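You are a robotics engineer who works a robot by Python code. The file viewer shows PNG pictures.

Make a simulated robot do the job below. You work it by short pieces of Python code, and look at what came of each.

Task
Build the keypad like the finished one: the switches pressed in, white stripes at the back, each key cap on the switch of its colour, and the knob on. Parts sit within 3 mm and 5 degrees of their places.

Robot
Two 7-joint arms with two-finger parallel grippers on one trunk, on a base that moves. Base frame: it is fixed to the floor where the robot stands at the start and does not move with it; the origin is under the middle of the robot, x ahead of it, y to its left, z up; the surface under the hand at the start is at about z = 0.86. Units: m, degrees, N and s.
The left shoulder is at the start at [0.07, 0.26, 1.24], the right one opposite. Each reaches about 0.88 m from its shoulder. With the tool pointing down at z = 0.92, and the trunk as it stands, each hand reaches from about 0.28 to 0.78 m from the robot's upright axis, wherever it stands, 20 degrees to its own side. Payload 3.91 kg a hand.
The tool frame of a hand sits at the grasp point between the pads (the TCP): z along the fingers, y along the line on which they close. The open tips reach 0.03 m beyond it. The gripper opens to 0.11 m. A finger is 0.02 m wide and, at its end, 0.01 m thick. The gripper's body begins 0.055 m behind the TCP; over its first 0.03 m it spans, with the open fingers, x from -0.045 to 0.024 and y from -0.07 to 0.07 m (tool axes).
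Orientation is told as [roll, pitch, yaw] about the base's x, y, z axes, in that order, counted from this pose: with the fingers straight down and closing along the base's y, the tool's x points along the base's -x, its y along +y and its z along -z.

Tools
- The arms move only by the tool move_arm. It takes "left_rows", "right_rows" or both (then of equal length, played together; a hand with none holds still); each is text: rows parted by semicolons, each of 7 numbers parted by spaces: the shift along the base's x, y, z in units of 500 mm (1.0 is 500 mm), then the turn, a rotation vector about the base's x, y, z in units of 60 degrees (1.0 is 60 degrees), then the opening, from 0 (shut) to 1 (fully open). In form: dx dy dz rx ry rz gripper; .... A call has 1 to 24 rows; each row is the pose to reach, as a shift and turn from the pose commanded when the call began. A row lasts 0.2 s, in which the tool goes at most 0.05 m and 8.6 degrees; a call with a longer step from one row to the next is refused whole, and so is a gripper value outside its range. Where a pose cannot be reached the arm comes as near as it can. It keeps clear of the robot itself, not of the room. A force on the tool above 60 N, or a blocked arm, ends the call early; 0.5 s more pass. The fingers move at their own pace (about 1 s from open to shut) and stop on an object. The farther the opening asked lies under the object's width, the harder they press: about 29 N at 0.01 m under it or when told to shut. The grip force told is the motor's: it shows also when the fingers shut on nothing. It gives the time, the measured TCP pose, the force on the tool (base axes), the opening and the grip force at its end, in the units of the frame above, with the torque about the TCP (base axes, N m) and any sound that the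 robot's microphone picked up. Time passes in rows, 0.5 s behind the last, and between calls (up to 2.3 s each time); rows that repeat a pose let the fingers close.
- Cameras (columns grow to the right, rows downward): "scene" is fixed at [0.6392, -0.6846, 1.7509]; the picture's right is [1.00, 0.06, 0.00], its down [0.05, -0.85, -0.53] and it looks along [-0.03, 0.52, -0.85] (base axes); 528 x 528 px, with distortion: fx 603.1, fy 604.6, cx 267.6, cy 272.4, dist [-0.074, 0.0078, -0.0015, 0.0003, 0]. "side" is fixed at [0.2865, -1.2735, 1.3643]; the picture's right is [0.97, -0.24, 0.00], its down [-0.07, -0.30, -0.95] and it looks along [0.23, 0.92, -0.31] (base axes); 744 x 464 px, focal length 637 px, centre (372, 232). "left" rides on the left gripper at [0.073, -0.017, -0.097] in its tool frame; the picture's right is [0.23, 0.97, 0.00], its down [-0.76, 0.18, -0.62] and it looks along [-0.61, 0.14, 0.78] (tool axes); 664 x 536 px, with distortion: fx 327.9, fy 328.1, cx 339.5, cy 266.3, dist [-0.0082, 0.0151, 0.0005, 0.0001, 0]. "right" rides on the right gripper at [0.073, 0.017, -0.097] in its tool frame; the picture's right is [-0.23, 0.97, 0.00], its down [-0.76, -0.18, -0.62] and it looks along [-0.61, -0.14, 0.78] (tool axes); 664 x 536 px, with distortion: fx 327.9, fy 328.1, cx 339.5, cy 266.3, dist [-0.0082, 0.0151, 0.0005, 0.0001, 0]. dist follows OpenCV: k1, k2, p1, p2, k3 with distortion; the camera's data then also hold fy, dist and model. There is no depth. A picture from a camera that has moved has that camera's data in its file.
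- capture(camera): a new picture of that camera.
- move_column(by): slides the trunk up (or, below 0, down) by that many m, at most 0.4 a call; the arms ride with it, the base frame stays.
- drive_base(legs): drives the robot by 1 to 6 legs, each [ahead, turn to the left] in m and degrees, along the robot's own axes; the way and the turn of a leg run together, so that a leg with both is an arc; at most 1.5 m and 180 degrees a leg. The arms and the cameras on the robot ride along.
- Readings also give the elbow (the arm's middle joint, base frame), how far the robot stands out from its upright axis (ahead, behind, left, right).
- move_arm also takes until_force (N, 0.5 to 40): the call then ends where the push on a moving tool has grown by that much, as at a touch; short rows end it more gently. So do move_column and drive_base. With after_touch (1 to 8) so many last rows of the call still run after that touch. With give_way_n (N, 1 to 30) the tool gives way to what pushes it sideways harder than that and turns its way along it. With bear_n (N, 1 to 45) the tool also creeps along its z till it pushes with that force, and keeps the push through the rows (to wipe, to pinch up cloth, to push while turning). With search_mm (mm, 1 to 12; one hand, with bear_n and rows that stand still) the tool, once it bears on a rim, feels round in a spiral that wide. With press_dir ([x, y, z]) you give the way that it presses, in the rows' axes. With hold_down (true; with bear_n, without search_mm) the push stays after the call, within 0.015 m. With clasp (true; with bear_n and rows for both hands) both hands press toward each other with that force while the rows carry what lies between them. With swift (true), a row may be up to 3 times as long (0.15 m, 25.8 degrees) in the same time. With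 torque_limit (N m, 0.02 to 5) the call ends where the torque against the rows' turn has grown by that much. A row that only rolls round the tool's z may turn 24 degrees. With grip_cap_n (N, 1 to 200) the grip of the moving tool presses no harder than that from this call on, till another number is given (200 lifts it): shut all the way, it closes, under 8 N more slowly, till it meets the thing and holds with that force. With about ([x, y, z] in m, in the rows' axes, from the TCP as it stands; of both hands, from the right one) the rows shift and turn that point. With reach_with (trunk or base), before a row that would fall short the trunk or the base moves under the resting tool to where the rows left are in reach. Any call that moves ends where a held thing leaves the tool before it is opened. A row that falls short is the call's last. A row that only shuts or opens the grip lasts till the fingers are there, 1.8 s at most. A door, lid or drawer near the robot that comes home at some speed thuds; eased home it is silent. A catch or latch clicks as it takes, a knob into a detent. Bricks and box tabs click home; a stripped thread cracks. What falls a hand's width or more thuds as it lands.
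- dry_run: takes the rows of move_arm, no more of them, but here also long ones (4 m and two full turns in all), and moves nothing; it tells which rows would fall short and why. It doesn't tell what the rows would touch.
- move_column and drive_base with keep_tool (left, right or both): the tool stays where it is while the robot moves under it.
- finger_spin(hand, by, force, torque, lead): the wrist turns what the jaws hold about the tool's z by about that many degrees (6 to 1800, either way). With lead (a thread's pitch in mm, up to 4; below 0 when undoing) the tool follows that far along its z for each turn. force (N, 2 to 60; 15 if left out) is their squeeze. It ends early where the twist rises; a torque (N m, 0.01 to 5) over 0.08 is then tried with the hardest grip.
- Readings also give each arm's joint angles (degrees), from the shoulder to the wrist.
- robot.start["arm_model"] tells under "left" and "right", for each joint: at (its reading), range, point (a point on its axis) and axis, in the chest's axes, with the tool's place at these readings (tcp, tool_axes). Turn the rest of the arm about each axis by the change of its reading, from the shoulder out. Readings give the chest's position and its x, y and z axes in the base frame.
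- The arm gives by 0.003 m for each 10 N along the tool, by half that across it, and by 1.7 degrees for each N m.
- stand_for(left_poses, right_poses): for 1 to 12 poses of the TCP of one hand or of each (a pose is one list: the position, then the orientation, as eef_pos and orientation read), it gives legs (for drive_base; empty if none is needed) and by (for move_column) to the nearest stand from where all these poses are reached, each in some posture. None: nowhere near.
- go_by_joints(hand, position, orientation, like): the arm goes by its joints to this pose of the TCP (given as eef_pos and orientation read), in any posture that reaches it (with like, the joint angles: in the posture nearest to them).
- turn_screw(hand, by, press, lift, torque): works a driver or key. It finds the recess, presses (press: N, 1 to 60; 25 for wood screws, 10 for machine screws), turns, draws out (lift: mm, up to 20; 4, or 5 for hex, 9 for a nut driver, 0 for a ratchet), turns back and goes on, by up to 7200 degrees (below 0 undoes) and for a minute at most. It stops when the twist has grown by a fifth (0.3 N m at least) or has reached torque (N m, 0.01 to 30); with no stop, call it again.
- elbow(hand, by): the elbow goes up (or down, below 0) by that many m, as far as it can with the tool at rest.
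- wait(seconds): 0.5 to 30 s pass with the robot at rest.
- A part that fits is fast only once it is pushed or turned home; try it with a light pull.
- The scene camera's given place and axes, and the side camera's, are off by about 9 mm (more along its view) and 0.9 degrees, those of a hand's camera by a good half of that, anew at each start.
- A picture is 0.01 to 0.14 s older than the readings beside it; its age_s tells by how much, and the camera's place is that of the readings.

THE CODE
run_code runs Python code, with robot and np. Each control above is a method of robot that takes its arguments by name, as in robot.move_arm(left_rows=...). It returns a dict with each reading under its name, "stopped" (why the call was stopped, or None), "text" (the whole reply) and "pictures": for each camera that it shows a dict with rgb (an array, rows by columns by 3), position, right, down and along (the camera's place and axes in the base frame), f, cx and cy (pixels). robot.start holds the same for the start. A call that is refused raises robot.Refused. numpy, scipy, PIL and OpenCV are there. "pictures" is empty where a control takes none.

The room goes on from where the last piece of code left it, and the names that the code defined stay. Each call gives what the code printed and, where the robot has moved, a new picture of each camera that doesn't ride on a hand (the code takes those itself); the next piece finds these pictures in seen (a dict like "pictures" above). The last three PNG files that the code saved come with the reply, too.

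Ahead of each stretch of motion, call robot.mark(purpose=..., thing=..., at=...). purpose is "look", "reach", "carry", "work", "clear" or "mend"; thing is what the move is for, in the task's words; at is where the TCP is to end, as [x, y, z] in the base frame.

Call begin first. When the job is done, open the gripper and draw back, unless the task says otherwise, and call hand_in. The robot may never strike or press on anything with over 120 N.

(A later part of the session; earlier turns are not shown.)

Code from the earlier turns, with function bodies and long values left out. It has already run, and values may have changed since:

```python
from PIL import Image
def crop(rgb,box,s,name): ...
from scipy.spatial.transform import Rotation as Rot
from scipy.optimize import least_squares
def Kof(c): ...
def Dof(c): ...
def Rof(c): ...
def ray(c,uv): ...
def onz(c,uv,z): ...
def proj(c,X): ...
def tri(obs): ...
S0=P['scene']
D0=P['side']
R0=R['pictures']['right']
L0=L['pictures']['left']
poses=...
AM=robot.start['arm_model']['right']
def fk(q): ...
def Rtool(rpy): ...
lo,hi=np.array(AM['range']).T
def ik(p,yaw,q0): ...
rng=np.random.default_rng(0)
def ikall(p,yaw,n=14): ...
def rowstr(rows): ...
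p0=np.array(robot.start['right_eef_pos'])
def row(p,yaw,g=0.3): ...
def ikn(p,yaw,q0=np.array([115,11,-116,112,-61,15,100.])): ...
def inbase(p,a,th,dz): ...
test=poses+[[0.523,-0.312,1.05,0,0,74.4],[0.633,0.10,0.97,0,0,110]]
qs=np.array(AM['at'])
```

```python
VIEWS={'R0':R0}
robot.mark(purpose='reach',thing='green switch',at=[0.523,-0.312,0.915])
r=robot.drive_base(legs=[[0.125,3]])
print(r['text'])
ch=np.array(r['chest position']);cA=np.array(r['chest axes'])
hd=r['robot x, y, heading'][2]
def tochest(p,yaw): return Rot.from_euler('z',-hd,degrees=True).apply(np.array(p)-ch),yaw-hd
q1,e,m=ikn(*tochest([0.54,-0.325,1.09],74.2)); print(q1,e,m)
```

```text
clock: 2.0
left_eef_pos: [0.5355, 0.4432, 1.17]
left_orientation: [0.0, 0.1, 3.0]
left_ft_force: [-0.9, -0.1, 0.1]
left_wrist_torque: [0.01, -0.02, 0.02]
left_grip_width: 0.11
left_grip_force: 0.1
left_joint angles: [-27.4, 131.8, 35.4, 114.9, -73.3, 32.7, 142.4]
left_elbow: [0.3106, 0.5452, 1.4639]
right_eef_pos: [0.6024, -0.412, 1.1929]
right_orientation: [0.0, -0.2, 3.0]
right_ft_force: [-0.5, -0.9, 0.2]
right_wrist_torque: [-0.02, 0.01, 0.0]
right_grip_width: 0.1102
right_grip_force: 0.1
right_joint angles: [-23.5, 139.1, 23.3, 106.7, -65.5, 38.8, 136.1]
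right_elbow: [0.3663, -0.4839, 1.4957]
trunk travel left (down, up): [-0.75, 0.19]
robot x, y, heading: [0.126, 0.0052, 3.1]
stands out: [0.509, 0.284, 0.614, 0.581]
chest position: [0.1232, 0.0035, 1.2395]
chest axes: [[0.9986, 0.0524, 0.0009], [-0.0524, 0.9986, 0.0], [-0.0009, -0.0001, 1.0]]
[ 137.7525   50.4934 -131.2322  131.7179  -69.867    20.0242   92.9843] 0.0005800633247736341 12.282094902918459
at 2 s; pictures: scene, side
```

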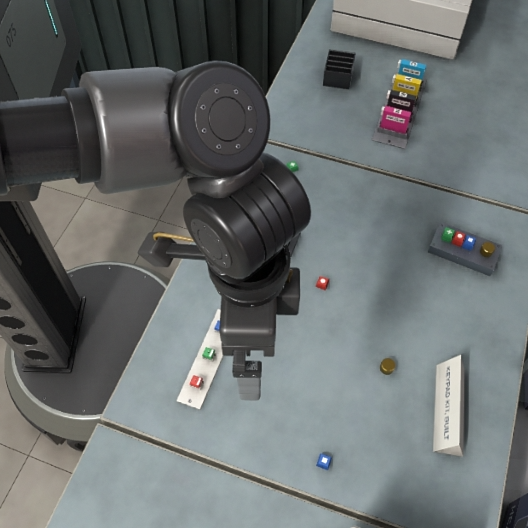

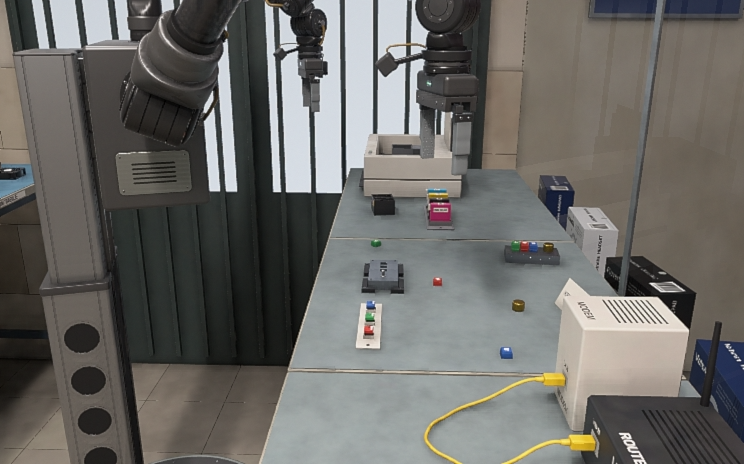

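```python
READ={}
def snap(name,r=None,save=None):
    c=robot.capture(camera='right')['pictures']['right']; VIEWS[name]=c
    if r is not None: READ[name]={k:v for k,v in r.items() if k!='pictures'}
    if save: Image.fromarray(c['rgb']).save(save)
    return c
def brief(r):
    print({k:r.get(k) for k in ['stopped','clock','right_eef_pos','right_orientation','right_ft_force','right_wrist_torque','right_grip_width','right_grip_force','right_joint angles']})
    extra=[l for l in r['text'].split('\n') if not any(l.startswith(s) for s in ('left_','right_eef','right_ori','right_ft_force:','right_wrist','right_grip','right_joint','right_elbow','trunk','robot x','stands','chest','clock'))]
    if extra: print('   >>',extra)
snap('R1',r,'a.png')
r=robot.go_by_joints(hand='right',position=[0.54,-0.325,1.09],orientation=[0,0,74.2],like=[float(v) for v in q1])
brief(r)
c=snap('R2',r,'b.png'); print({a:b for a,b in c.items() if a!='rgb'})
```

```text
{'stopped': None, 'clock': 7.7, 'right_eef_pos': [0.5398, -0.3254, 1.0893], 'right_orientation': [0.2, -0.1, 74.1], 'right_ft_force': [0.2, -0.4, 0.5], 'right_wrist_torque': [0.05, 0.02, 0.03], 'right_grip_width': 0.1102, 'right_grip_force': 0.0, 'right_joint angles': [135.2, 51.8, -127.0, 131.9, -72.7, 20.2, 93.3]}
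{'position': array([ 0.5047, -0.3933,  1.1857]), 'right': array([-0.8736,  0.4867,  0.0065]), 'down': array([0.3839, 0.6807, 0.6239]), 'along': array([ 0.2993,  0.5475, -0.7815]), 'f': 327.9, 'cx': 339.5, 'cy': 266.3, 'fy': 328.1, 'dist': array([-0.0082,  0.0151,  0.0005,  0.0001,  0.    ]), 'model': 'radial', 'age_s': 0.114}
at 8 s; pictures: scene, side, a.png, b.png
```

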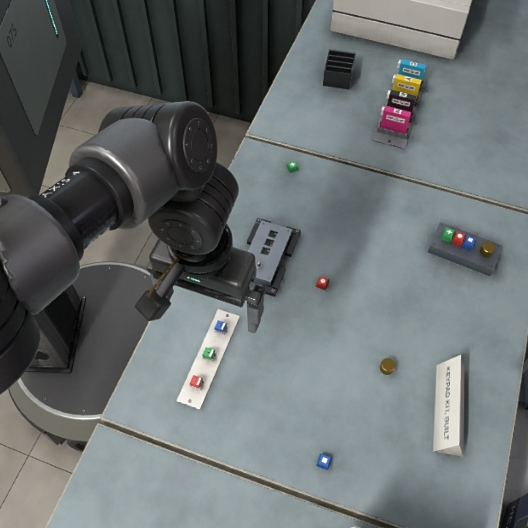

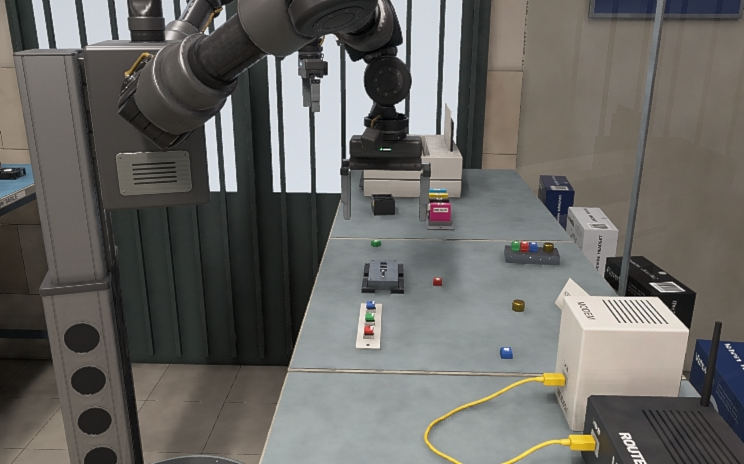

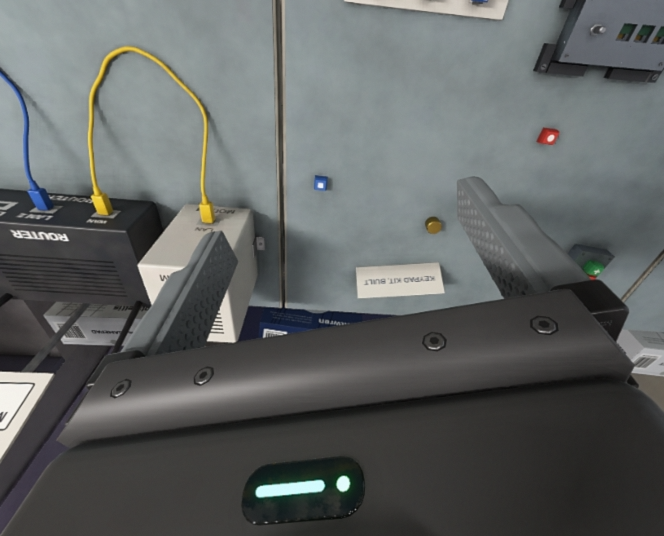

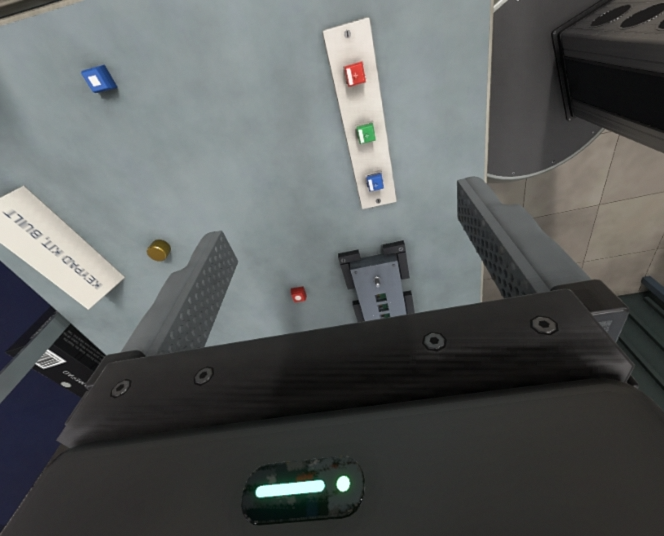

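```python
from PIL import ImageDraw
def zoom(c,box,s,name,pts=None,grid=10,lines=None):
    rgb=c['rgb'] if isinstance(c,dict) else c
    x0,y0,x1,y1=[int(v) for v in box]
    im=Image.fromarray(rgb).crop((x0,y0,x1,y1)).resize(((x1-x0)*s,(y1-y0)*s),Image.BICUBIC)
    d=ImageDraw.Draw(im)
    f=lambda p:((p[0]-x0+.5)*s,(p[1]-y0+.5)*s)
    if grid:
        for x in range(-(-x0//grid)*grid,x1,grid):
            X=(x-x0+.5)*s; d.line([(X,0),(X,8)],fill=(255,255,0)); d.text((X+2,8),str(x),fill=(255,255,0))
        for y in range(-(-y0//grid)*grid,y1,grid):
            Y=(y-y0+.5)*s; d.line([(0,Y),(8,Y)],fill=(255,255,0)); d.text((10,Y-5),str(y),fill=(255,255,0))
    if pts is not None:
        for p in pts:
            X,Y=f(p); d.line([(X-5,Y),(X+5,Y)],fill=(255,0,255)); d.line([(X,Y-5),(X,Y+5)],fill=(255,0,255))
    if lines is not None:
        for L_ in lines: d.line([f(p) for p in L_],fill=(255,0,255))
    if name: im.save(name)
    return im
zoom(VIEWS['R2'],(310,10,420,215),6,'a.png')
zoom(VIEWS['R2'],(330,230,425,330),10,'b.png')
R2=VIEWS['R2'];R1=VIEWS['R1']
print(tri([(R0,(393.3,121.8)),(R2,(347.3,34.3))]),tri([(R0,(516,126.8)),(R2,(378.5,201))]))
print(tri([(R0,(458,126)),(R2,(365.5,133))]))
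```

```text
(array([ 0.507 , -0.3792,  0.8667]), [array([ 4.9, -1.6]), array([-4.2, -7.8])]) (array([ 0.5426, -0.2423,  0.8856]), [array([4. , 0.8]), array([-0.7, -4.5])])
(array([ 0.5257, -0.3079,  0.8834]), [array([ 4.2, -0.2]), array([-1.9, -5.3])])
at 8 s; pictures: a.png, b.png
```

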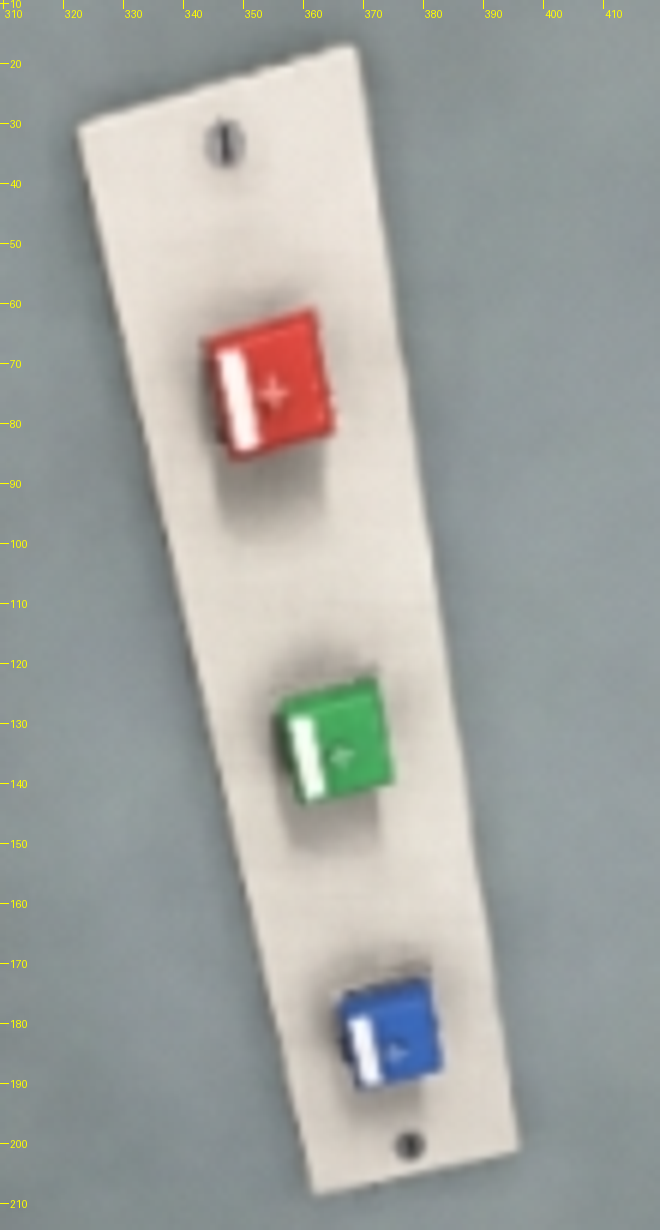

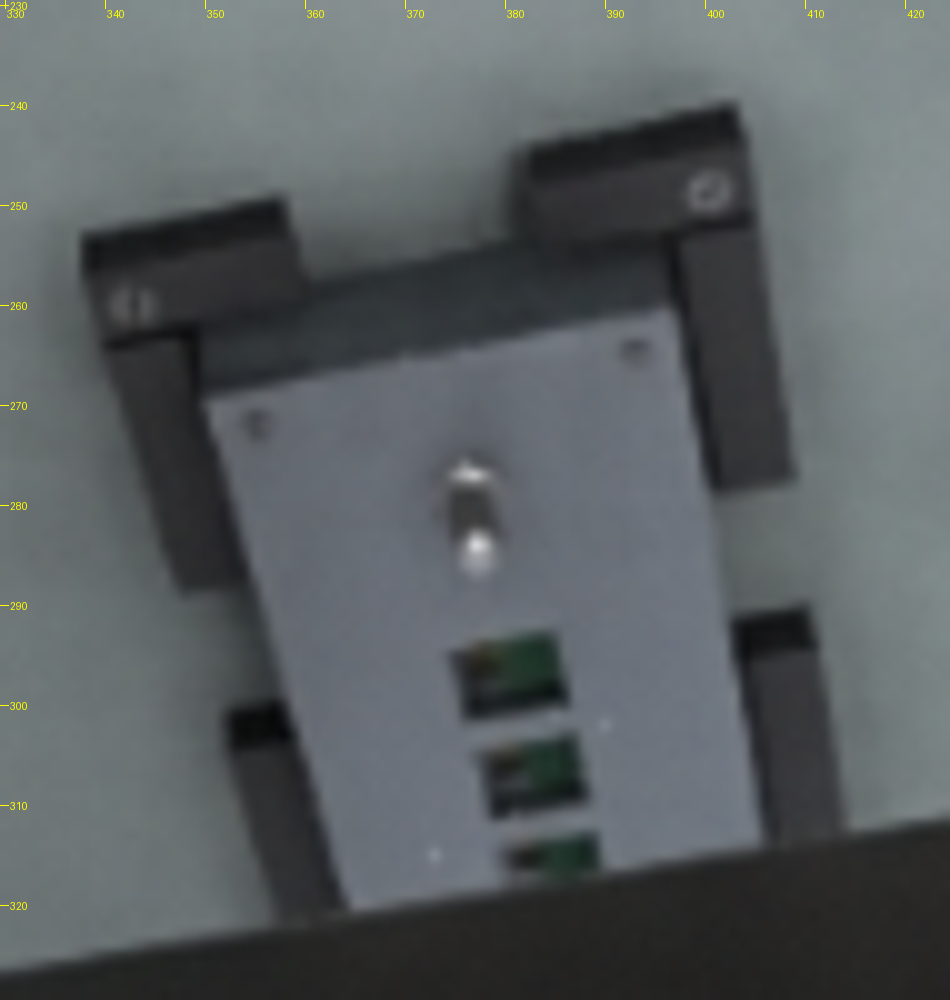

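```python
class St: pass
C=St(); C.p=np.array([0.54,-0.325,1.09]); C.R=Rot.from_euler('z',74.2,degrees=True); C.g=1.0
def yawR(y,roll=0,pitch=0): return Rot.from_euler('xyz',[roll,pitch,y],degrees=True)
def build(way,step=0.04,ang=7.5):
    # way: list of (pos, yaw or Rot or None, grip m or None[, n rows])
    rows=[];p=C.p.copy();Rr=C.R;g=C.g
    for w in way:
        p2=np.array(w[0],float) if w[0] is not None else p
        R2_=Rr if w[1] is None else (w[1] if isinstance(w[1],Rot) else yawR(w[1]))
        g2=g if w[2] is None else w[2]/0.11
        rv=(R2_*Rr.inv()).as_rotvec()
        n=max(1,int(np.ceil(np.linalg.norm(p2-p)/step-1e-6)),int(np.ceil(np.degrees(np.linalg.norm(rv))/ang-1e-6)))
        if len(w)>3: n=max(n,w[3])
        for k in range(1,n+1):
            t=k/n; Rk=Rot.from_rotvec(rv*t)*Rr
            rows.append(np.r_[(p+(p2-p)*t-C.p)/0.5,np.degrees((Rk*C.R.inv()).as_rotvec())/60,np.clip(g+(g2-g)*t,0,1)])
        p,Rr,g=p2,R2_,g2
    return rows,(p,Rr,g)
def go(way,step=0.04,ang=7.5,dry=False,**kw):
    rows,end=build(way,step,ang)
    if dry: print(len(rows),robot.dry_run(right_rows=rowstr(rows))['text']); return
    r=robot.move_arm(right_rows=rowstr(rows),**kw)
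    C.p,C.R,C.g=end; C.last=r
    if r['stopped'] or 'bear_n' in kw or 'give_way_n' in kw:
        C.p=np.array(r['right_eef_pos'])
    brief(r); return r
go([([0.525,-0.312,0.975],74.2,0.04,5)],dry=True)
r=go([([0.525,-0.312,0.975],74.2,0.04,5)])
c=snap('R3',r,'a.png')
zoom(c,(260,30,460,300),4,'b.png',grid=20)
```

```text
5 every row is in reach
{'stopped': None, 'clock': 9.2, 'right_eef_pos': [0.5248, -0.3125, 0.9755], 'right_orientation': [0.0, 0.2, 74.0], 'right_ft_force': [0.5, -0.3, -0.3], 'right_wrist_torque': [0.0, 0.0, -0.01], 'right_grip_width': 0.0396, 'right_grip_force': 0.0, 'right_joint angles': [115.3, 51.1, -127.1, 134.8, -67.3, -0.4, 97.4]}
   >> ["right joints allow a turn about the tool's z of: [70.0, -270.0]"]
at 9 s; pictures: scene, side, a.png, b.png
```

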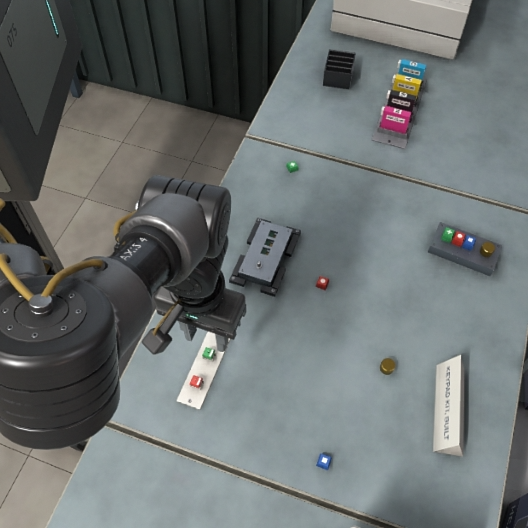

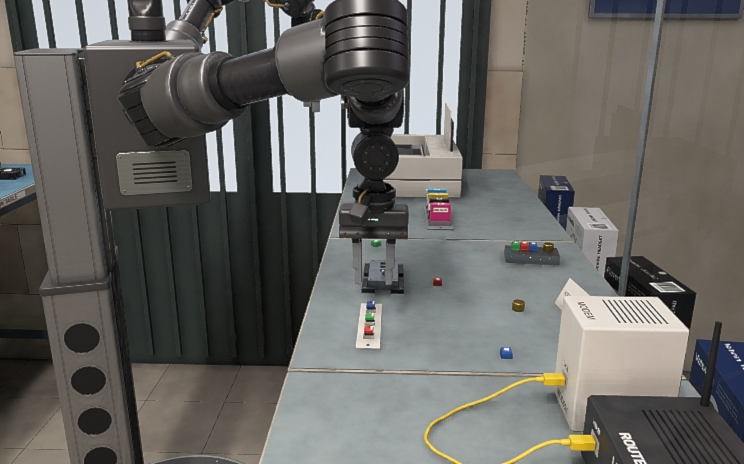

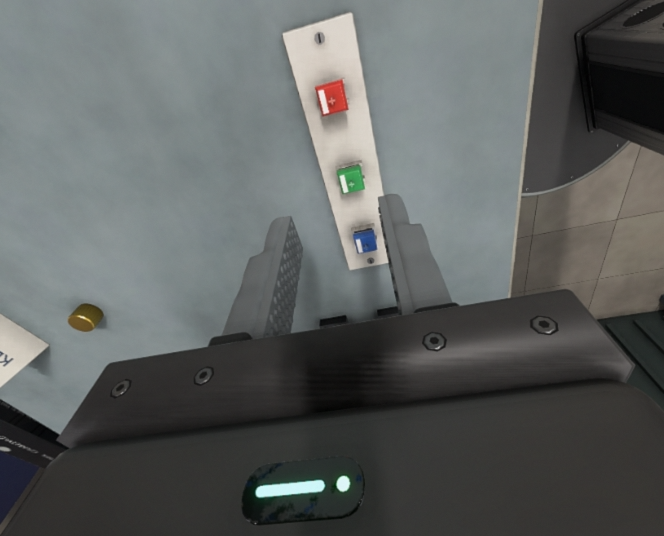

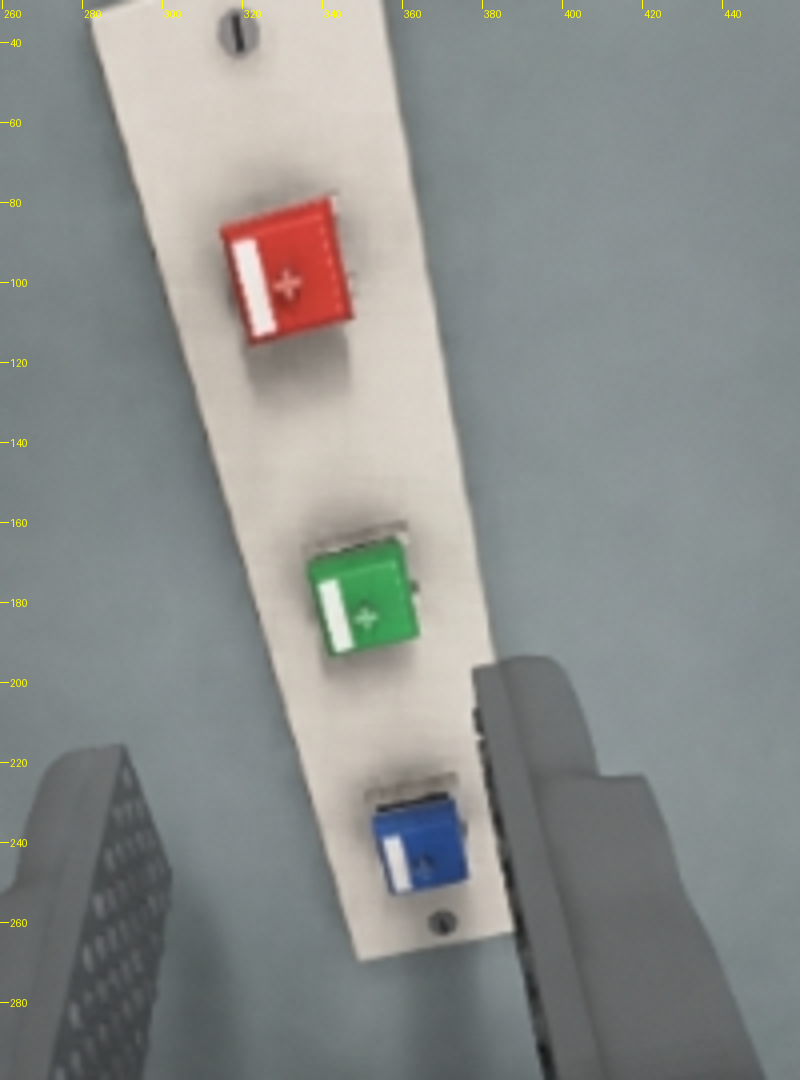

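```python
from scipy.ndimage import map_coordinates, gaussian_filter
def gray(c,w=(.299,.587,.114)): return c['rgb'].astype(float)@np.array(w)
def edgepts(G,a,b,hw=3,n=None,m=0.12,sign=0):
    a=np.array(a,float);b=np.array(b,float);Ln=np.linalg.norm(b-a);t=(b-a)/Ln;nn=np.array([-t[1],t[0]])
    n=n or max(5,int(Ln)); out=[]; s=np.arange(-hw-1,hw+1.01,0.25)
    for u in np.linspace(m,1-m,n):
        p=a+(b-a)*u; X=p[None]+s[:,None]*nn
        v=map_coordinates(G,[X[:,1],X[:,0]],order=3,mode='nearest',prefilter=False)
        g=np.gradient(v); g=np.abs(g) if sign==0 else g*sign
        i=4+np.argmax(g[4:-4]); w=np.clip(g-0.5*g[i],0,None); w[np.abs(s-s[i])>1.5]=0
        if w.sum()>0: out.append(p+nn*(w@s/w.sum()))
    return np.array(out)
def fitline(Pn):
    keep=np.ones(len(Pn),bool)
    for k in range(4):
        c0=Pn[keep].mean(0);u,s,vt=np.linalg.svd(Pn[keep]-c0);nn=vt[1];d=(Pn-c0)@nn
        keep=np.abs(d)<max(0.15,2*np.median(np.abs(d))*1.48)
    return np.r_[nn,-nn@c0]
def quad(c,cs,hw=2.5,G=None,m=0.12):
    G=gray(c) if G is None else G
    for it in range(2):
        Ls=[fitline(edgepts(G,cs[i],cs[(i+1)%4],hw,m=m)) for i in range(4)]
        cs=[]
        for i in range(4):
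            x=np.cross(Ls[i-1],Ls[i]);cs.append(x[:2]/x[2])
    return np.array(cs)
def blob(c,uv,rad,sign=1,G=None,fr=0.5):
    G=gray(c) if G is None else G; uv=np.array(uv,float)
    yy,xx=np.mgrid[:G.shape[0],:G.shape[1]]
    for it in range(3):
        d=np.hypot(xx-uv[0],yy-uv[1]);m=d<rad;v=G[m]*sign
        bg=np.median(G[(d>=rad)&(d<rad+1.5)]*sign);w=np.clip(v-(bg+(v.max()-bg)*fr*0.6),0,(v.max()-bg)*fr)
        uv=np.array([w@xx[m],w@yy[m]])/w.sum()
    return uv
R3=VIEWS['R3'];VIEWS['S0']=S0;VIEWS['D0']=D0
OBS={}
def add(v,n,uv): OBS.setdefault(n,{})[v]=np.array(uv,float)
# strip corners: A(-y,far) B(-y,near) Cc(+y,near) D(+y,far)
for v,cs in dict(R2=[(322.3,30.5),(368.7,16.5),(396,201),(361.5,208.5)],R3=[(282,33),(352,12),(388,262),(349,269.5)],R0=[(386,137.5),(389.8,104.3),(526.3,110),(515,142.5)],S0=[(200.3,408.7),(176.5,400.5),(218,309),(239.7,315)],D0=[(380,348.5),(355.5,347.5),(360.5,302.5),(381.7,303.3)]).items():
    q=quad(VIEWS[v],cs,2); print(v,q.round(2).tolist())
    for n,u in zip('ABCD',q): add(v,'st'+n,u)
zoom(R0,(380,90,664,240),4,'a.png',pts=[OBS['st'+n]['R0'] for n in 'ABCD'],grid=20)
zoom(R1,(420,0,664,160),5,'b.png',grid=20)
zoom(S0,(165,205,335,420),5,'c.png',pts=[OBS['st'+n]['S0'] for n in 'ABCD'],grid=20)
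```

```text
R2 [[322.15, 30.28], [368.71, 16.58], [396.03, 201.31], [361.95, 208.68]]
R3 [[281.44, 32.96], [354.98, 10.54], [387.09, 262.64], [349.15, 269.71]]
R0 [[385.5, 137.04], [389.69, 104.3], [526.45, 110.28], [514.62, 142.69]]
S0 [[199.28, 408.93], [175.85, 400.33], [217.54, 308.54], [239.25, 315.54]]
D0 [[379.27, 347.96], [355.01, 347.29], [360.39, 304.25], [381.37, 303.62]]
at 9 s; pictures: a.png, b.png, c.png
```

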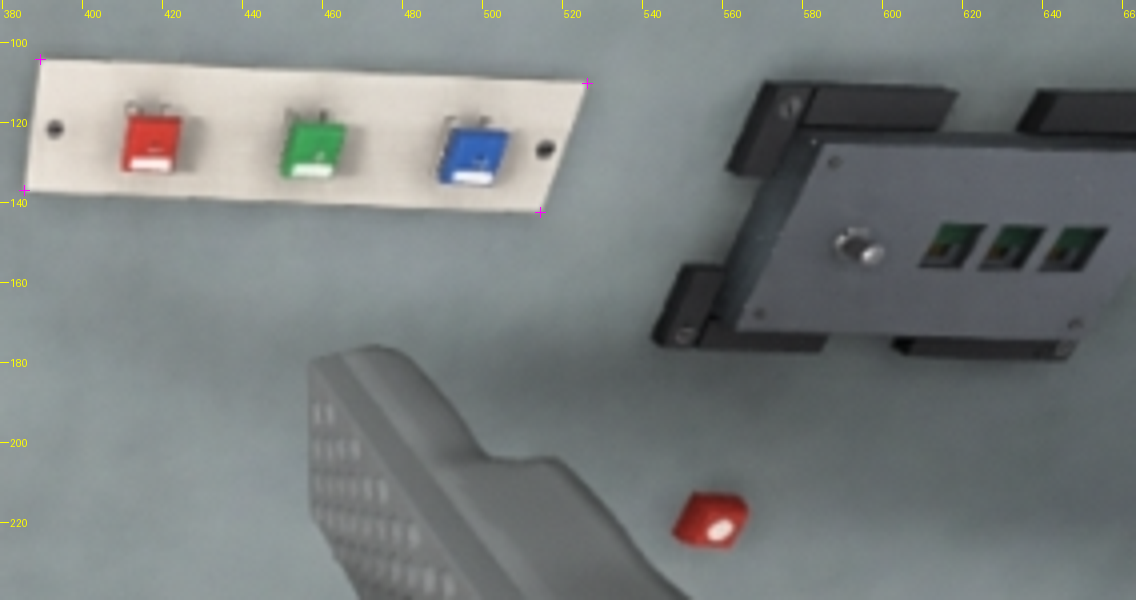

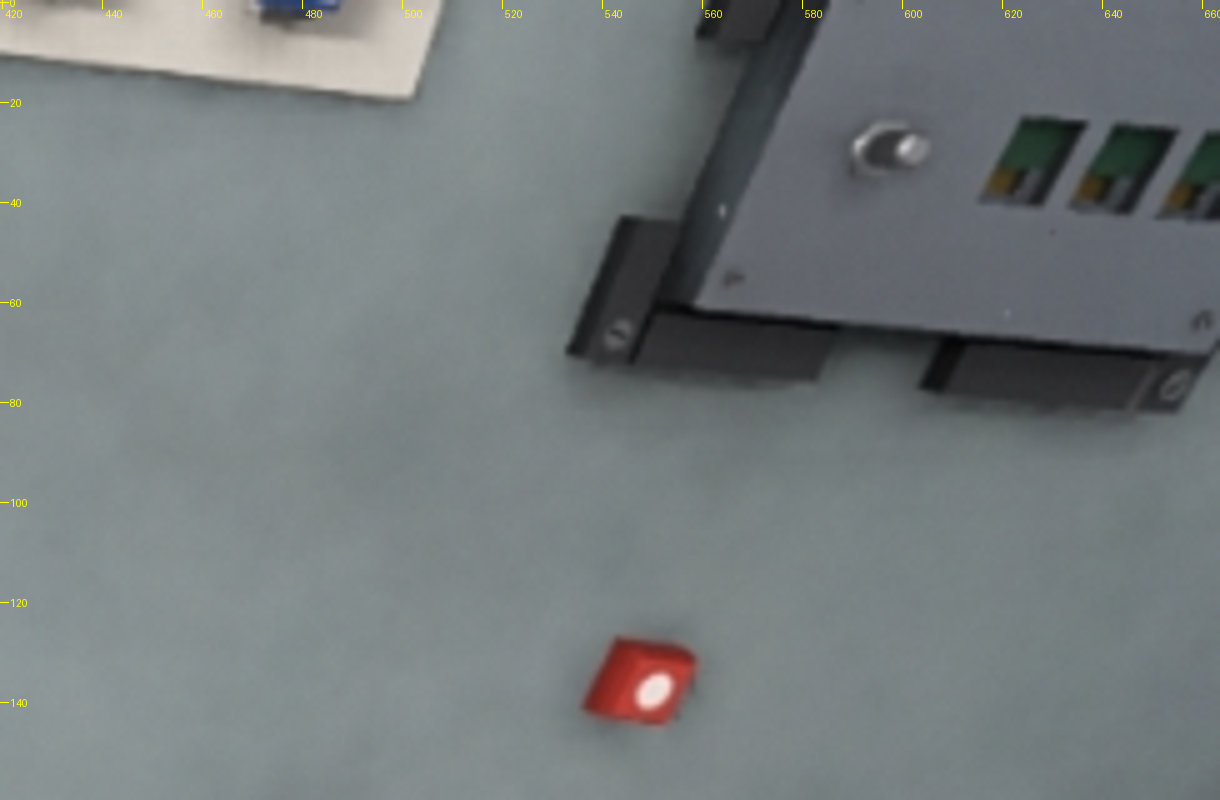

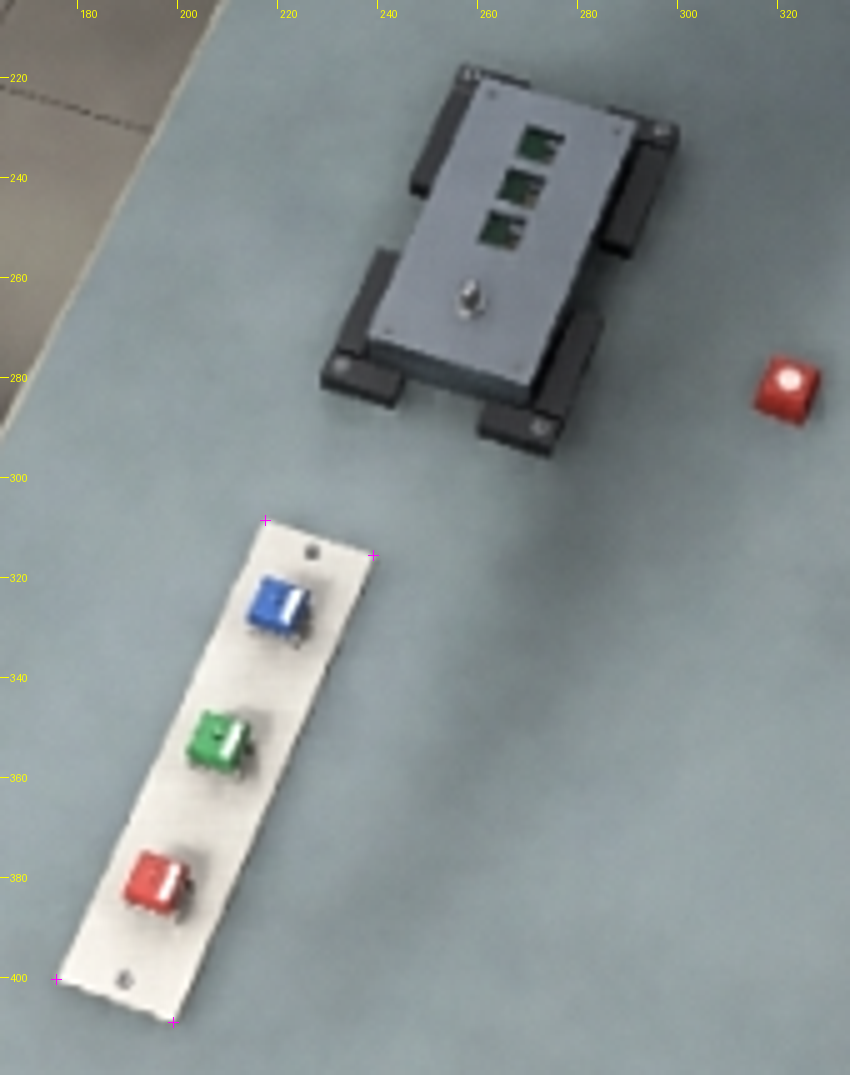

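```python
del OBS['stC']['R3']
for n in 'ABCD': del OBS['st'+n]['D0']
q=quad(R3,[(282.5,33.5),(353,12.5),(388,262),(349,269.5)],2.5,m=0.2);print(q)
for n,u in zip('ABD',q[[0,1,3]]): add('R3','st'+n,u)
add('R1','stD',(502.3,19.3))
mn=lambda c:c['rgb'].min(2).astype(float)
for n,sg,lst in [('scr1',-1,dict(R0=((393,121.6),3.5),R2=((347,33.5),5.5),R3=((319,37.5),7.5),S0=((189.3,400.3),3),D0=((367.5,344.5),2.5))),
    ('scr2',-1,dict(R0=((515.7,126.7),3.5),R2=((377.8,200.3),3.8),R3=((370,260),4.5),S0=((226.8,314.8),2.8))),
    ('k1',-1,dict(R0=((588,129.7),2.8),R2=((393,264.5),2.8),S0=((242,270.6),1.6))),
    ('k2',-1,dict(R0=((569,167.8),2.8),R2=((355,272),2.8),R1=((566.3,55),3.2),S0=((268.2,278),1.8))),
    ('k3',-1,dict(R0=((648.3,170.3),2.8),R1=((660,63.5),2.8),S0=((287.8,230.7),2))),
    ('j1',1,dict(R0=((576.7,116.2),3.5),R2=((400.3,248.5),3.3),S0=((232.7,277.5),2.5))),
    ('j2',1,dict(R0=((550.7,172.7),3),R2=((342.7,260),3.3),R1=((543.3,66.2),3.7),S0=((272.5,290),2.5)))]:
    for v,(uv,rad) in lst.items():
        u=blob(VIEWS[v],uv,rad,sg); add(v,n,u); print(n,v,u.round(2),(u-uv).round(1))
for n,lst in [('rc',dict(R0=((559.4,221.8),4.5),R1=((550.5,137.7),5),R2=((298.5,297),4),S0=((322.5,280.5),3.5))),
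   ('bc',dict(R0=((363.7,264),4),R1=((321,185.5),5),R2=((94,80),9),S0=((324.3,460.3),5)))]:
    for v,(uv,rad) in lst.items():
        u=blob(VIEWS[v],uv,rad,1,mn(VIEWS[v])); add(v,n,u); print(n,v,u.round(2),(u-uv).round(1))
for n,lst in [('xr',dict(R2=((355,74.7),3.5),R3=((331.3,100.7),5))),('xg',dict(R2=((366.3,135.3),3),R3=((351,184),4)))]:
    for v,(uv,rad) in lst.items():
        u=blob(VIEWS[v],uv,rad,1,mn(VIEWS[v])); add(v,n,u); print(n,v,u.round(2),(u-uv).round(1))
ims=[zoom(R2,(190,215,250,275),8,None),zoom(R2,(440,165,500,225),8,None),zoom(R3,(255,205,315,265),8,None),zoom(R3,(365,185,425,245),8,None)]
def tile(ims,nc,name):
    w=max(i.width for i in ims);h=max(i.height for i in ims);T=Image.new('RGB',(w*nc,h*(-(-len(ims)//nc))))
    for k,i in enumerate(ims): T.paste(i,((k%nc)*w,(k//nc)*h))
    T.save(name)
tile(ims,2,'a.png')
zoom(R3,(270,0,370,125),8,'b.png',pts=q)
zoom(R3,(325,150,395,270),9,'c.png',pts=q)
```

```text
[[281.4151  32.9217]
 [351.5867  11.7486]
 [394.6316 261.2674]
 [349.1458 269.6574]]
scr1 R0 [393.32 121.81] [0.3 0.2]
scr1 R2 [347.13  33.61] [0.1 0.1]
scr1 R3 [319.01  37.94] [0.  0.4]
scr1 S0 [189.37 400.62] [0.1 0.3]
scr1 D0 [367.5 344.5] [0. 0.]
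scr2 R0 [515.83 126.96] [0.1 0.3]
scr2 R2 [377.86 200.43] [0.1 0.1]
scr2 R3 [370.21 260.28] [0.2 0.3]
scr2 S0 [226.94 315.14] [0.1 0.3]
k1 R0 [587.94 130.21] [-0.1  0.5]
k1 R2 [392.98 264.47] [-0. -0.]
k1 S0 [242.29 270.87] [0.3 0.3]
k2 R0 [569.4  168.04] [0.4 0.2]
k2 R2 [355.15 271.93] [ 0.1 -0.1]
k2 R1 [566.04  55.24] [-0.3  0.2]
k2 S0 [268.19 277.85] [-0.  -0.1]
k3 R0 [648.21 170.48] [-0.1  0.2]
k3 R1 [659.94  63.58] [-0.1  0.1]
k3 S0 [287.93 230.97] [0.1 0.3]
j1 R0 [577.35 116.24] [0.7 0. ]
j1 R2 [400.42 248.7 ] [0.1 0.2]
j1 S0 [232.77 277.61] [0.1 0.1]
j2 R0 [550.63 173.45] [-0.1  0.7]
j2 R2 [342.66 260.03] [-0.  0.]
j2 R1 [543.16  66.48] [-0.1  0.3]
j2 S0 [272.41 290.1 ] [-0.1  0.1]
rc R0 [559.57 222.14] [0.2 0.3]
rc R1 [550.36 137.72] [-0.1  0. ]
rc R2 [297.65 297.46] [-0.9  0.5]
rc S0 [322.44 280.46] [-0.1 -0. ]
bc R0 [363.41 263.94] [-0.3 -0.1]
bc R1 [320.06 185.02] [-0.9 -0.5]
bc R2 [93.97 80.36] [-0.   0.4]
bc S0 [324.12 459.78] [-0.2 -0.5]
xr R2 [354.62  75.05] [-0.4  0.4]
xr R3 [331.3 100.6] [ 0.  -0.1]
xg R2 [366.49 135.6 ] [0.2 0.3]
xg R3 [350.94 183.96] [-0.1 -0. ]
at 9 s; pictures: a.png, b.png, c.png
```

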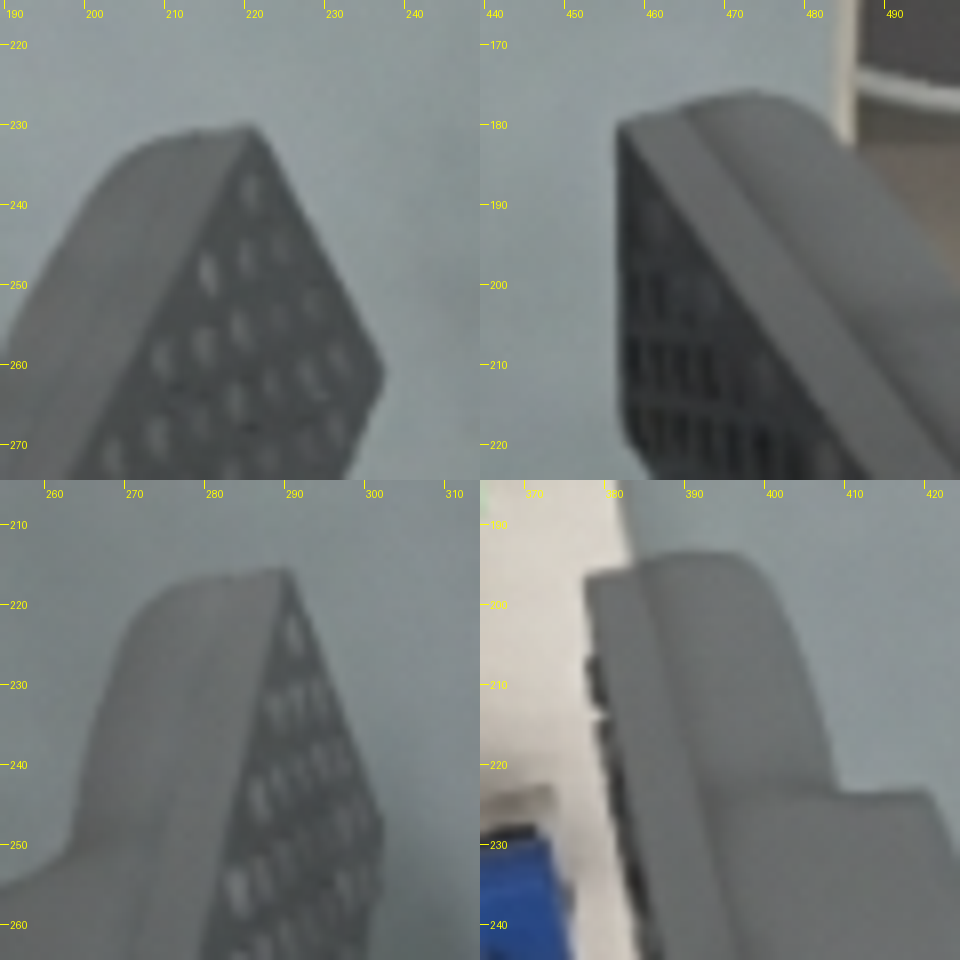

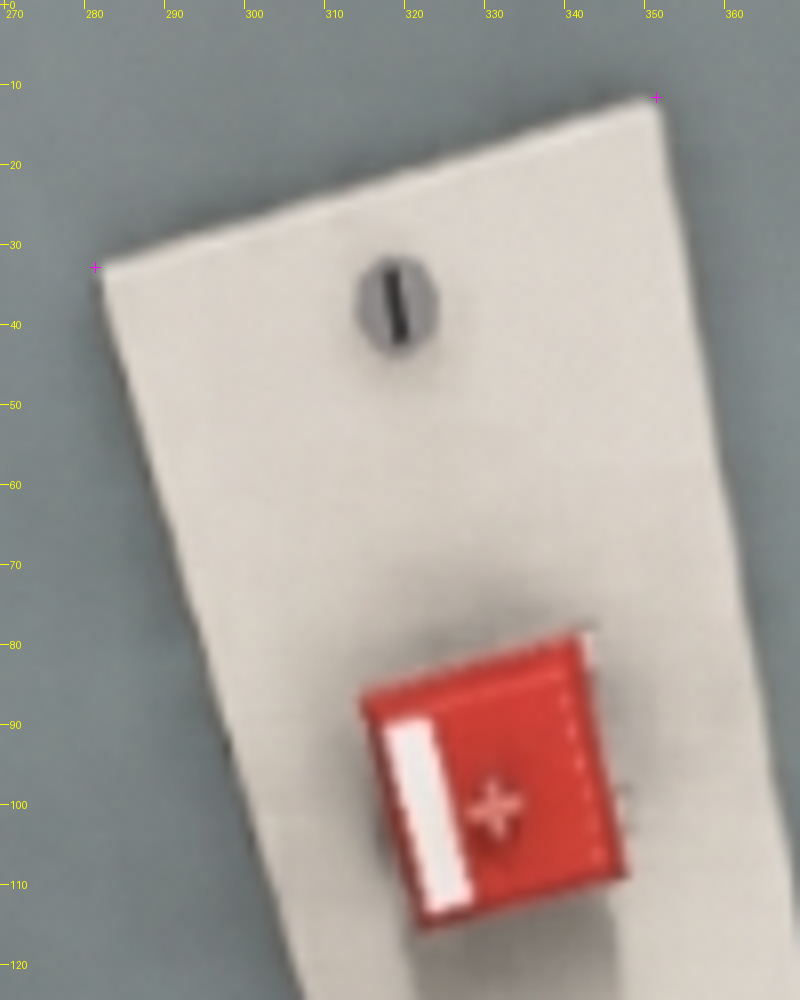

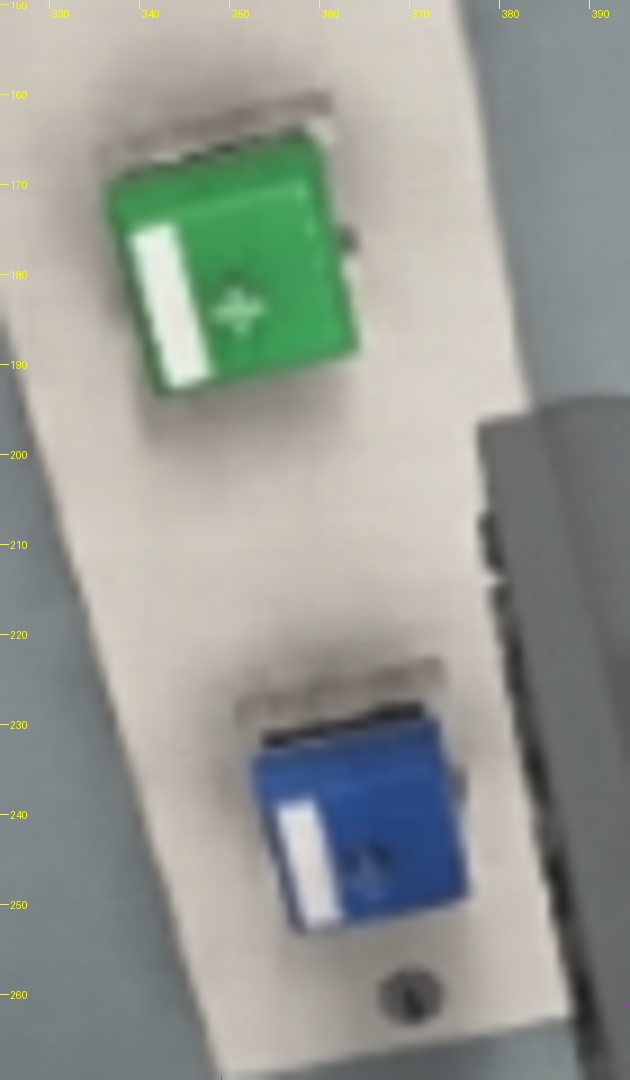

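```python
READ['R0']={k:v for k,v in robot.start.items() if k!='pictures'}
def toolpose(v): return np.array(READ[v]['right_eef_pos']),Rtool(READ[v]['right_orientation'])
for v in ['R0','R1','R2','R3']:
    p,Rt=toolpose(v);c=VIEWS[v];print(v,Rt.T@(c['position']-p),Rot.from_matrix(Rt.T@Rof(c).T).as_rotvec(degrees=True))
```

```text
R0 [ 0.0716  0.0153 -0.0987] [-27.2251 -34.5846  98.8245]
R1 [ 0.0733  0.0177 -0.0958] [-27.2746 -34.4786  98.8023]
R2 [ 0.0747  0.0155 -0.0965] [-27.5202 -34.4657  98.889 ]
R3 [ 0.0736  0.0164 -0.0976] [-27.4776 -34.6219  98.6943]
at 9 s; pictures: none, as the robot has not moved
```

```python
M0p=np.array([0.073,0.017,-0.097]);M0R=Rot.from_rotvec([-27.37,-34.54,98.8],degrees=True).as_matrix() # cam->tool
CMD={'R2':np.array([0.54,-0.325,1.09]),'R3':np.array([0.525,-0.312,0.975])}
def prior_pose(v):
    p,Rt=toolpose(v);c=VIEWS[v]
    Rc=Rof(c).T@M0R.T; pc=c['position']-Rc@M0p
    Rm=Rot.from_matrix([Rt,Rc]).mean().as_matrix()
    ps=[(p,1/.5**2),(pc,1/1.1**2)]
    if v in CMD: ps.append((CMD[v],1/.6**2))
    W=sum(w for _,w in ps); return sum(a*w for a,w in ps)/W,Rm,W**-.5
def fproj(c,o,Rcw,X):
    Xc=(np.atleast_2d(X)-o)@Rcw; x=Xc[:,0]/Xc[:,2];y=Xc[:,1]/Xc[:,2];k1,k2,p1,p2,k3=Dof(c);r2=x*x+y*y;f=1+k1*r2+k2*r2*r2
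    return np.c_[c['f']*(x*f+2*p1*x*y+p2*(r2+2*x*x))+c['cx'],c.get('fy',c['f'])*(y*f+p1*(r2+2*y*y)+2*p2*x*y)+c['cy']]
FING=[(0.1102,1,-1,(221.0,230.0)),(0.1102,-1,-1,(237.7,261.0)),(0.1102,1,1,(456.5,180.0)),(0.1102,-1,1,(457.0,218.5)),(0.0396,1,-1,(290.4,215.3)),(0.0396,-1,-1,(302.4,247.5)),(0.0396,1,1,(377.6,196.6))]
SAMEZ=[['stA','stB','stC','stD'],['k1','k2','k3'],['scr1','scr2'],['j1','j2'],['xr','xg'],['rc','bc']]
CAL={};PT={};EXTRA=[]
def mkcam(c,o,Rcw):
    d=dict(c);d['position']=o;d['right'],d['down'],d['along']=Rcw.T;return d
def BA(verbose=True):
    global MP,MR,FP
    names=[n for n in OBS if len(OBS[n])>=2]; views=sorted({v for n in names for v in OBS[n]})
    pri={v:prior_pose(v) for v in views if v[0]=='R'}
    X0=np.array([PT[n] if n in PT else tri([(CAL.get(v,VIEWS[v]),u) for v,u in OBS[n].items()])[0] for n in names])
    idx={v:[i for i,n in enumerate(names) if v in OBS[n]] for v in views}
    U={v:np.array([OBS[names[i]][v] for i in idx[v]]) for v in views}
    def unpack(x):
        mp=M0p+x[:3]*1e-3;mR=Rot.from_rotvec(x[3:6],degrees=True).as_matrix()@M0R;cams={};tools={}
        for k,v in enumerate(views):
            d=x[10+6*k:16+6*k];dR=Rot.from_rotvec(d[3:],degrees=True).as_matrix()
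            if v in pri:
                p=pri[v][0]+d[:3]*1e-3;Rt=dR@pri[v][1];cams[v]=(p+Rt@mp,Rt@mR);tools[v]=(p,Rt)
            else: cams[v]=(VIEWS[v]['position']+d[:3]*1e-3,dR@Rof(VIEWS[v]).T)
        return mp,mR,cams,tools,X0+x[10+6*len(views):].reshape(-1,3)*1e-3
    def fing(x,mp,mR):
        w,e,zt,x0=np.array([10,0,30,0])+x[6:10]
        X=np.array([[x0+sx*w,sy*(g*500+e),zt] for g,sx,sy,_ in FING])*1e-3
        return fproj(R0,mp,mR,X)-np.array([f[3] for f in FING])
    def res(x):
        mp,mR,cams,tools,X=unpack(x);out=[x[:3]/4,x[3:6]/0.6,x[6:10]/[1,1,1,0.1],fing(x,mp,mR).ravel()/0.5]
        for k,v in enumerate(views):
            d=x[10+6*k:16+6*k]
            out+= [d[:3]/pri[v][2],d[3:]/0.08] if v in pri else [d[:3]/8,d[3:]/0.8]
            out.append((fproj(VIEWS[v],*cams[v],X[idx[v]])-U[v]).ravel()/0.35)
        for g in SAMEZ:
            z=np.array([X[names.index(n),2] for n in g if n in names]);
            if len(z)>1: out.append((z-z.mean())/0.0002)
        return np.concatenate(out)
    s=least_squares(res,np.zeros(10+6*len(views)+3*len(names)),loss='soft_l1',f_scale=2)
    MP,MR,cams,tools,X=unpack(s.x);FP=np.array([10,0,30,0])+s.x[6:10]
    sd=np.sqrt(np.diag(np.linalg.inv(s.jac.T@s.jac)))
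    for v in views: CAL[v]=mkcam(VIEWS[v],*cams[v])
    TOOL.update(tools)
    for n,x in zip(names,X): PT[n]=x
    print('mount',s.x[:6].round(2),'sd',sd[:6].round(2),'finger',FP.round(2),'cost',round(s.cost,1))
    if verbose:
        print('fingres',fing(s.x,MP,MR).round(1).tolist())
        for k,v in enumerate(views): print(v,s.x[10+6*k:16+6*k].round(2),'rms',np.sqrt(((fproj(VIEWS[v],*cams[v],X[idx[v]])-U[v])**2).mean()).round(2))
        for i,n in enumerate(names): print(n,X[i].round(4),sd[10+6*len(views)+3*i:][:3].round(2),{v:float(np.linalg.norm(proj(CAL[v],X[i])[0]-u).round(1)) for v,u in OBS[n].items()})
TOOL={}
OBS['scr1'].pop('D0')
BA()
```

```text
mount [ 5.85  1.45 -9.39 -0.39  0.45 -0.14] sd [0.54 0.42 1.16 0.1  0.11 0.13] finger [ 9.74  0.91 30.34 -0.  ] cost 13.9
fingres [[0.1, -0.1], [-0.1, -0.0], [0.1, 0.0], [0.1, -0.6], [-0.1, -0.1], [0.1, 0.7], [-0.3, 0.2]]
R0 [ 0.02 -0.07 -0.04 -0.02  0.01  0.01] rms 0.1
R1 [ 0.04  0.18 -0.04  0.03 -0.   -0.01] rms 0.12
R2 [-0.08  0.17  0.17  0.01  0.01 -0.02] rms 0.1
R3 [ 0.04 -0.24 -0.11 -0.02 -0.   -0.  ] rms 0.08
S0 [ 0.72 -1.65 -3.84  0.15 -0.18  0.52] rms 0.18
stA [ 0.517  -0.39    0.8627] [0.42 0.44 1.74] {'R2': 0.1, 'R3': 0.1, 'R0': 0.2, 'S0': 0.1}
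stB [ 0.4794 -0.3795  0.8627] [0.41 0.44 1.74] {'R2': 0.2, 'R3': 0.1, 'R0': 0.1, 'S0': 0.1}
stC [ 0.5245 -0.2162  0.8627] [0.53 0.87 1.74] {'R2': 0.0, 'R0': 0.1, 'S0': 0.2}
stD [ 0.5621 -0.2265  0.8627] [0.53 0.87 1.73] {'R2': 0.2, 'R3': 0.1, 'R0': 0.2, 'S0': 0.2, 'R1': 0.2}
scr1 [ 0.5001 -0.3782  0.8637] [0.4  0.44 1.82] {'R0': 0.2, 'R2': 0.1, 'R3': 0.1, 'S0': 0.2}
scr2 [ 0.5417 -0.2275  0.8637] [0.52 0.92 1.81] {'R0': 0.0, 'R2': 0.1, 'R3': 0.1, 'S0': 0.0}
k1 [ 0.5597 -0.1493  0.8805] [0.7  1.26 1.97] {'R0': 0.2, 'R2': 0.1, 'S0': 0.6}
k2 [ 0.6052 -0.1616  0.8806] [0.74 1.22 1.97] {'R0': 0.1, 'R2': 0.0, 'R1': 0.2, 'S0': 0.4}
k3 [ 0.6327 -0.0613  0.8806] [0.94 1.66 1.98] {'R0': 0.1, 'R1': 0.1, 'S0': 0.3}
j1 [ 0.5442 -0.158   0.869 ] [0.66 1.25 2.05] {'R0': 0.2, 'R2': 0.1, 'S0': 0.1}
j2 [ 0.6138 -0.1776  0.869 ] [0.75 1.21 2.05] {'R0': 0.1, 'R2': 0.1, 'R1': 0.1, 'S0': 0.3}
rc [ 0.6969 -0.1532  0.8708] [1.01 1.43 2.04] {'R0': 0.1, 'R1': 0.1, 'R2': 0.1, 'S0': 0.1}
bc [ 0.7076 -0.455   0.8707] [1.03 0.73 2.03] {'R0': 0.1, 'R1': 0.2, 'R2': 0.1, 'S0': 0.1}
xr [ 0.5077 -0.3512  0.8834] [0.44 0.59 2.78] {'R2': 0.3, 'R3': 0.2}
xg [ 0.5208 -0.3027  0.8834] [0.52 1.02 2.77] {'R2': 0.1, 'R3': 0.1}
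at 9 s; pictures: none, as the robot has not moved
```

```python
YAW=74.6
ex=np.array([np.cos(np.radians(YAW-90)),np.sin(np.radians(YAW-90)),0]) # toward the back
ey=np.array([-ex[1],ex[0],0]);ez=np.array([0,0,1.])
TB=np.array([ex,ey,ez])
r=go([([0.5208,-0.3027,0.925],YAW,0.032,3)])
CMD['R4']=C.p.copy()
c=snap('R4',r,'a.png')
def camfrom(v):
    p,Rt,_=prior_pose(v); CAL[v]=mkcam(VIEWS[v],p+Rt@MP,Rt@MR); TOOL[v]=(p,Rt); return CAL[v]
c=camfrom('R4')
zoom(c,(270,150,400,320),7,'b.png',pts=proj(c,[PT[n] for n in ['xg','scr2','stC','stD']]))
zoom(c,(250,20,380,160),7,'c.png',pts=proj(c,[PT[n] for n in ['xr','scr1','stA','stB']]))
```

```text
{'stopped': None, 'clock': 10.4, 'right_eef_pos': [0.5195, -0.3023, 0.9244], 'right_orientation': [0.1, 0.1, 74.6], 'right_ft_force': [-0.1, 0.3, 0.2], 'right_wrist_torque': [0.03, 0.0, 0.03], 'right_grip_width': 0.0316, 'right_grip_force': 0.1, 'right_joint angles': [105.0, 49.5, -125.5, 132.7, -65.7, -8.5, 96.7]}
   >> ["right joints allow a turn about the tool's z of: [70.0, -260.0]"]
at 10 s; pictures: scene, side, a.png, b.png, c.png
```

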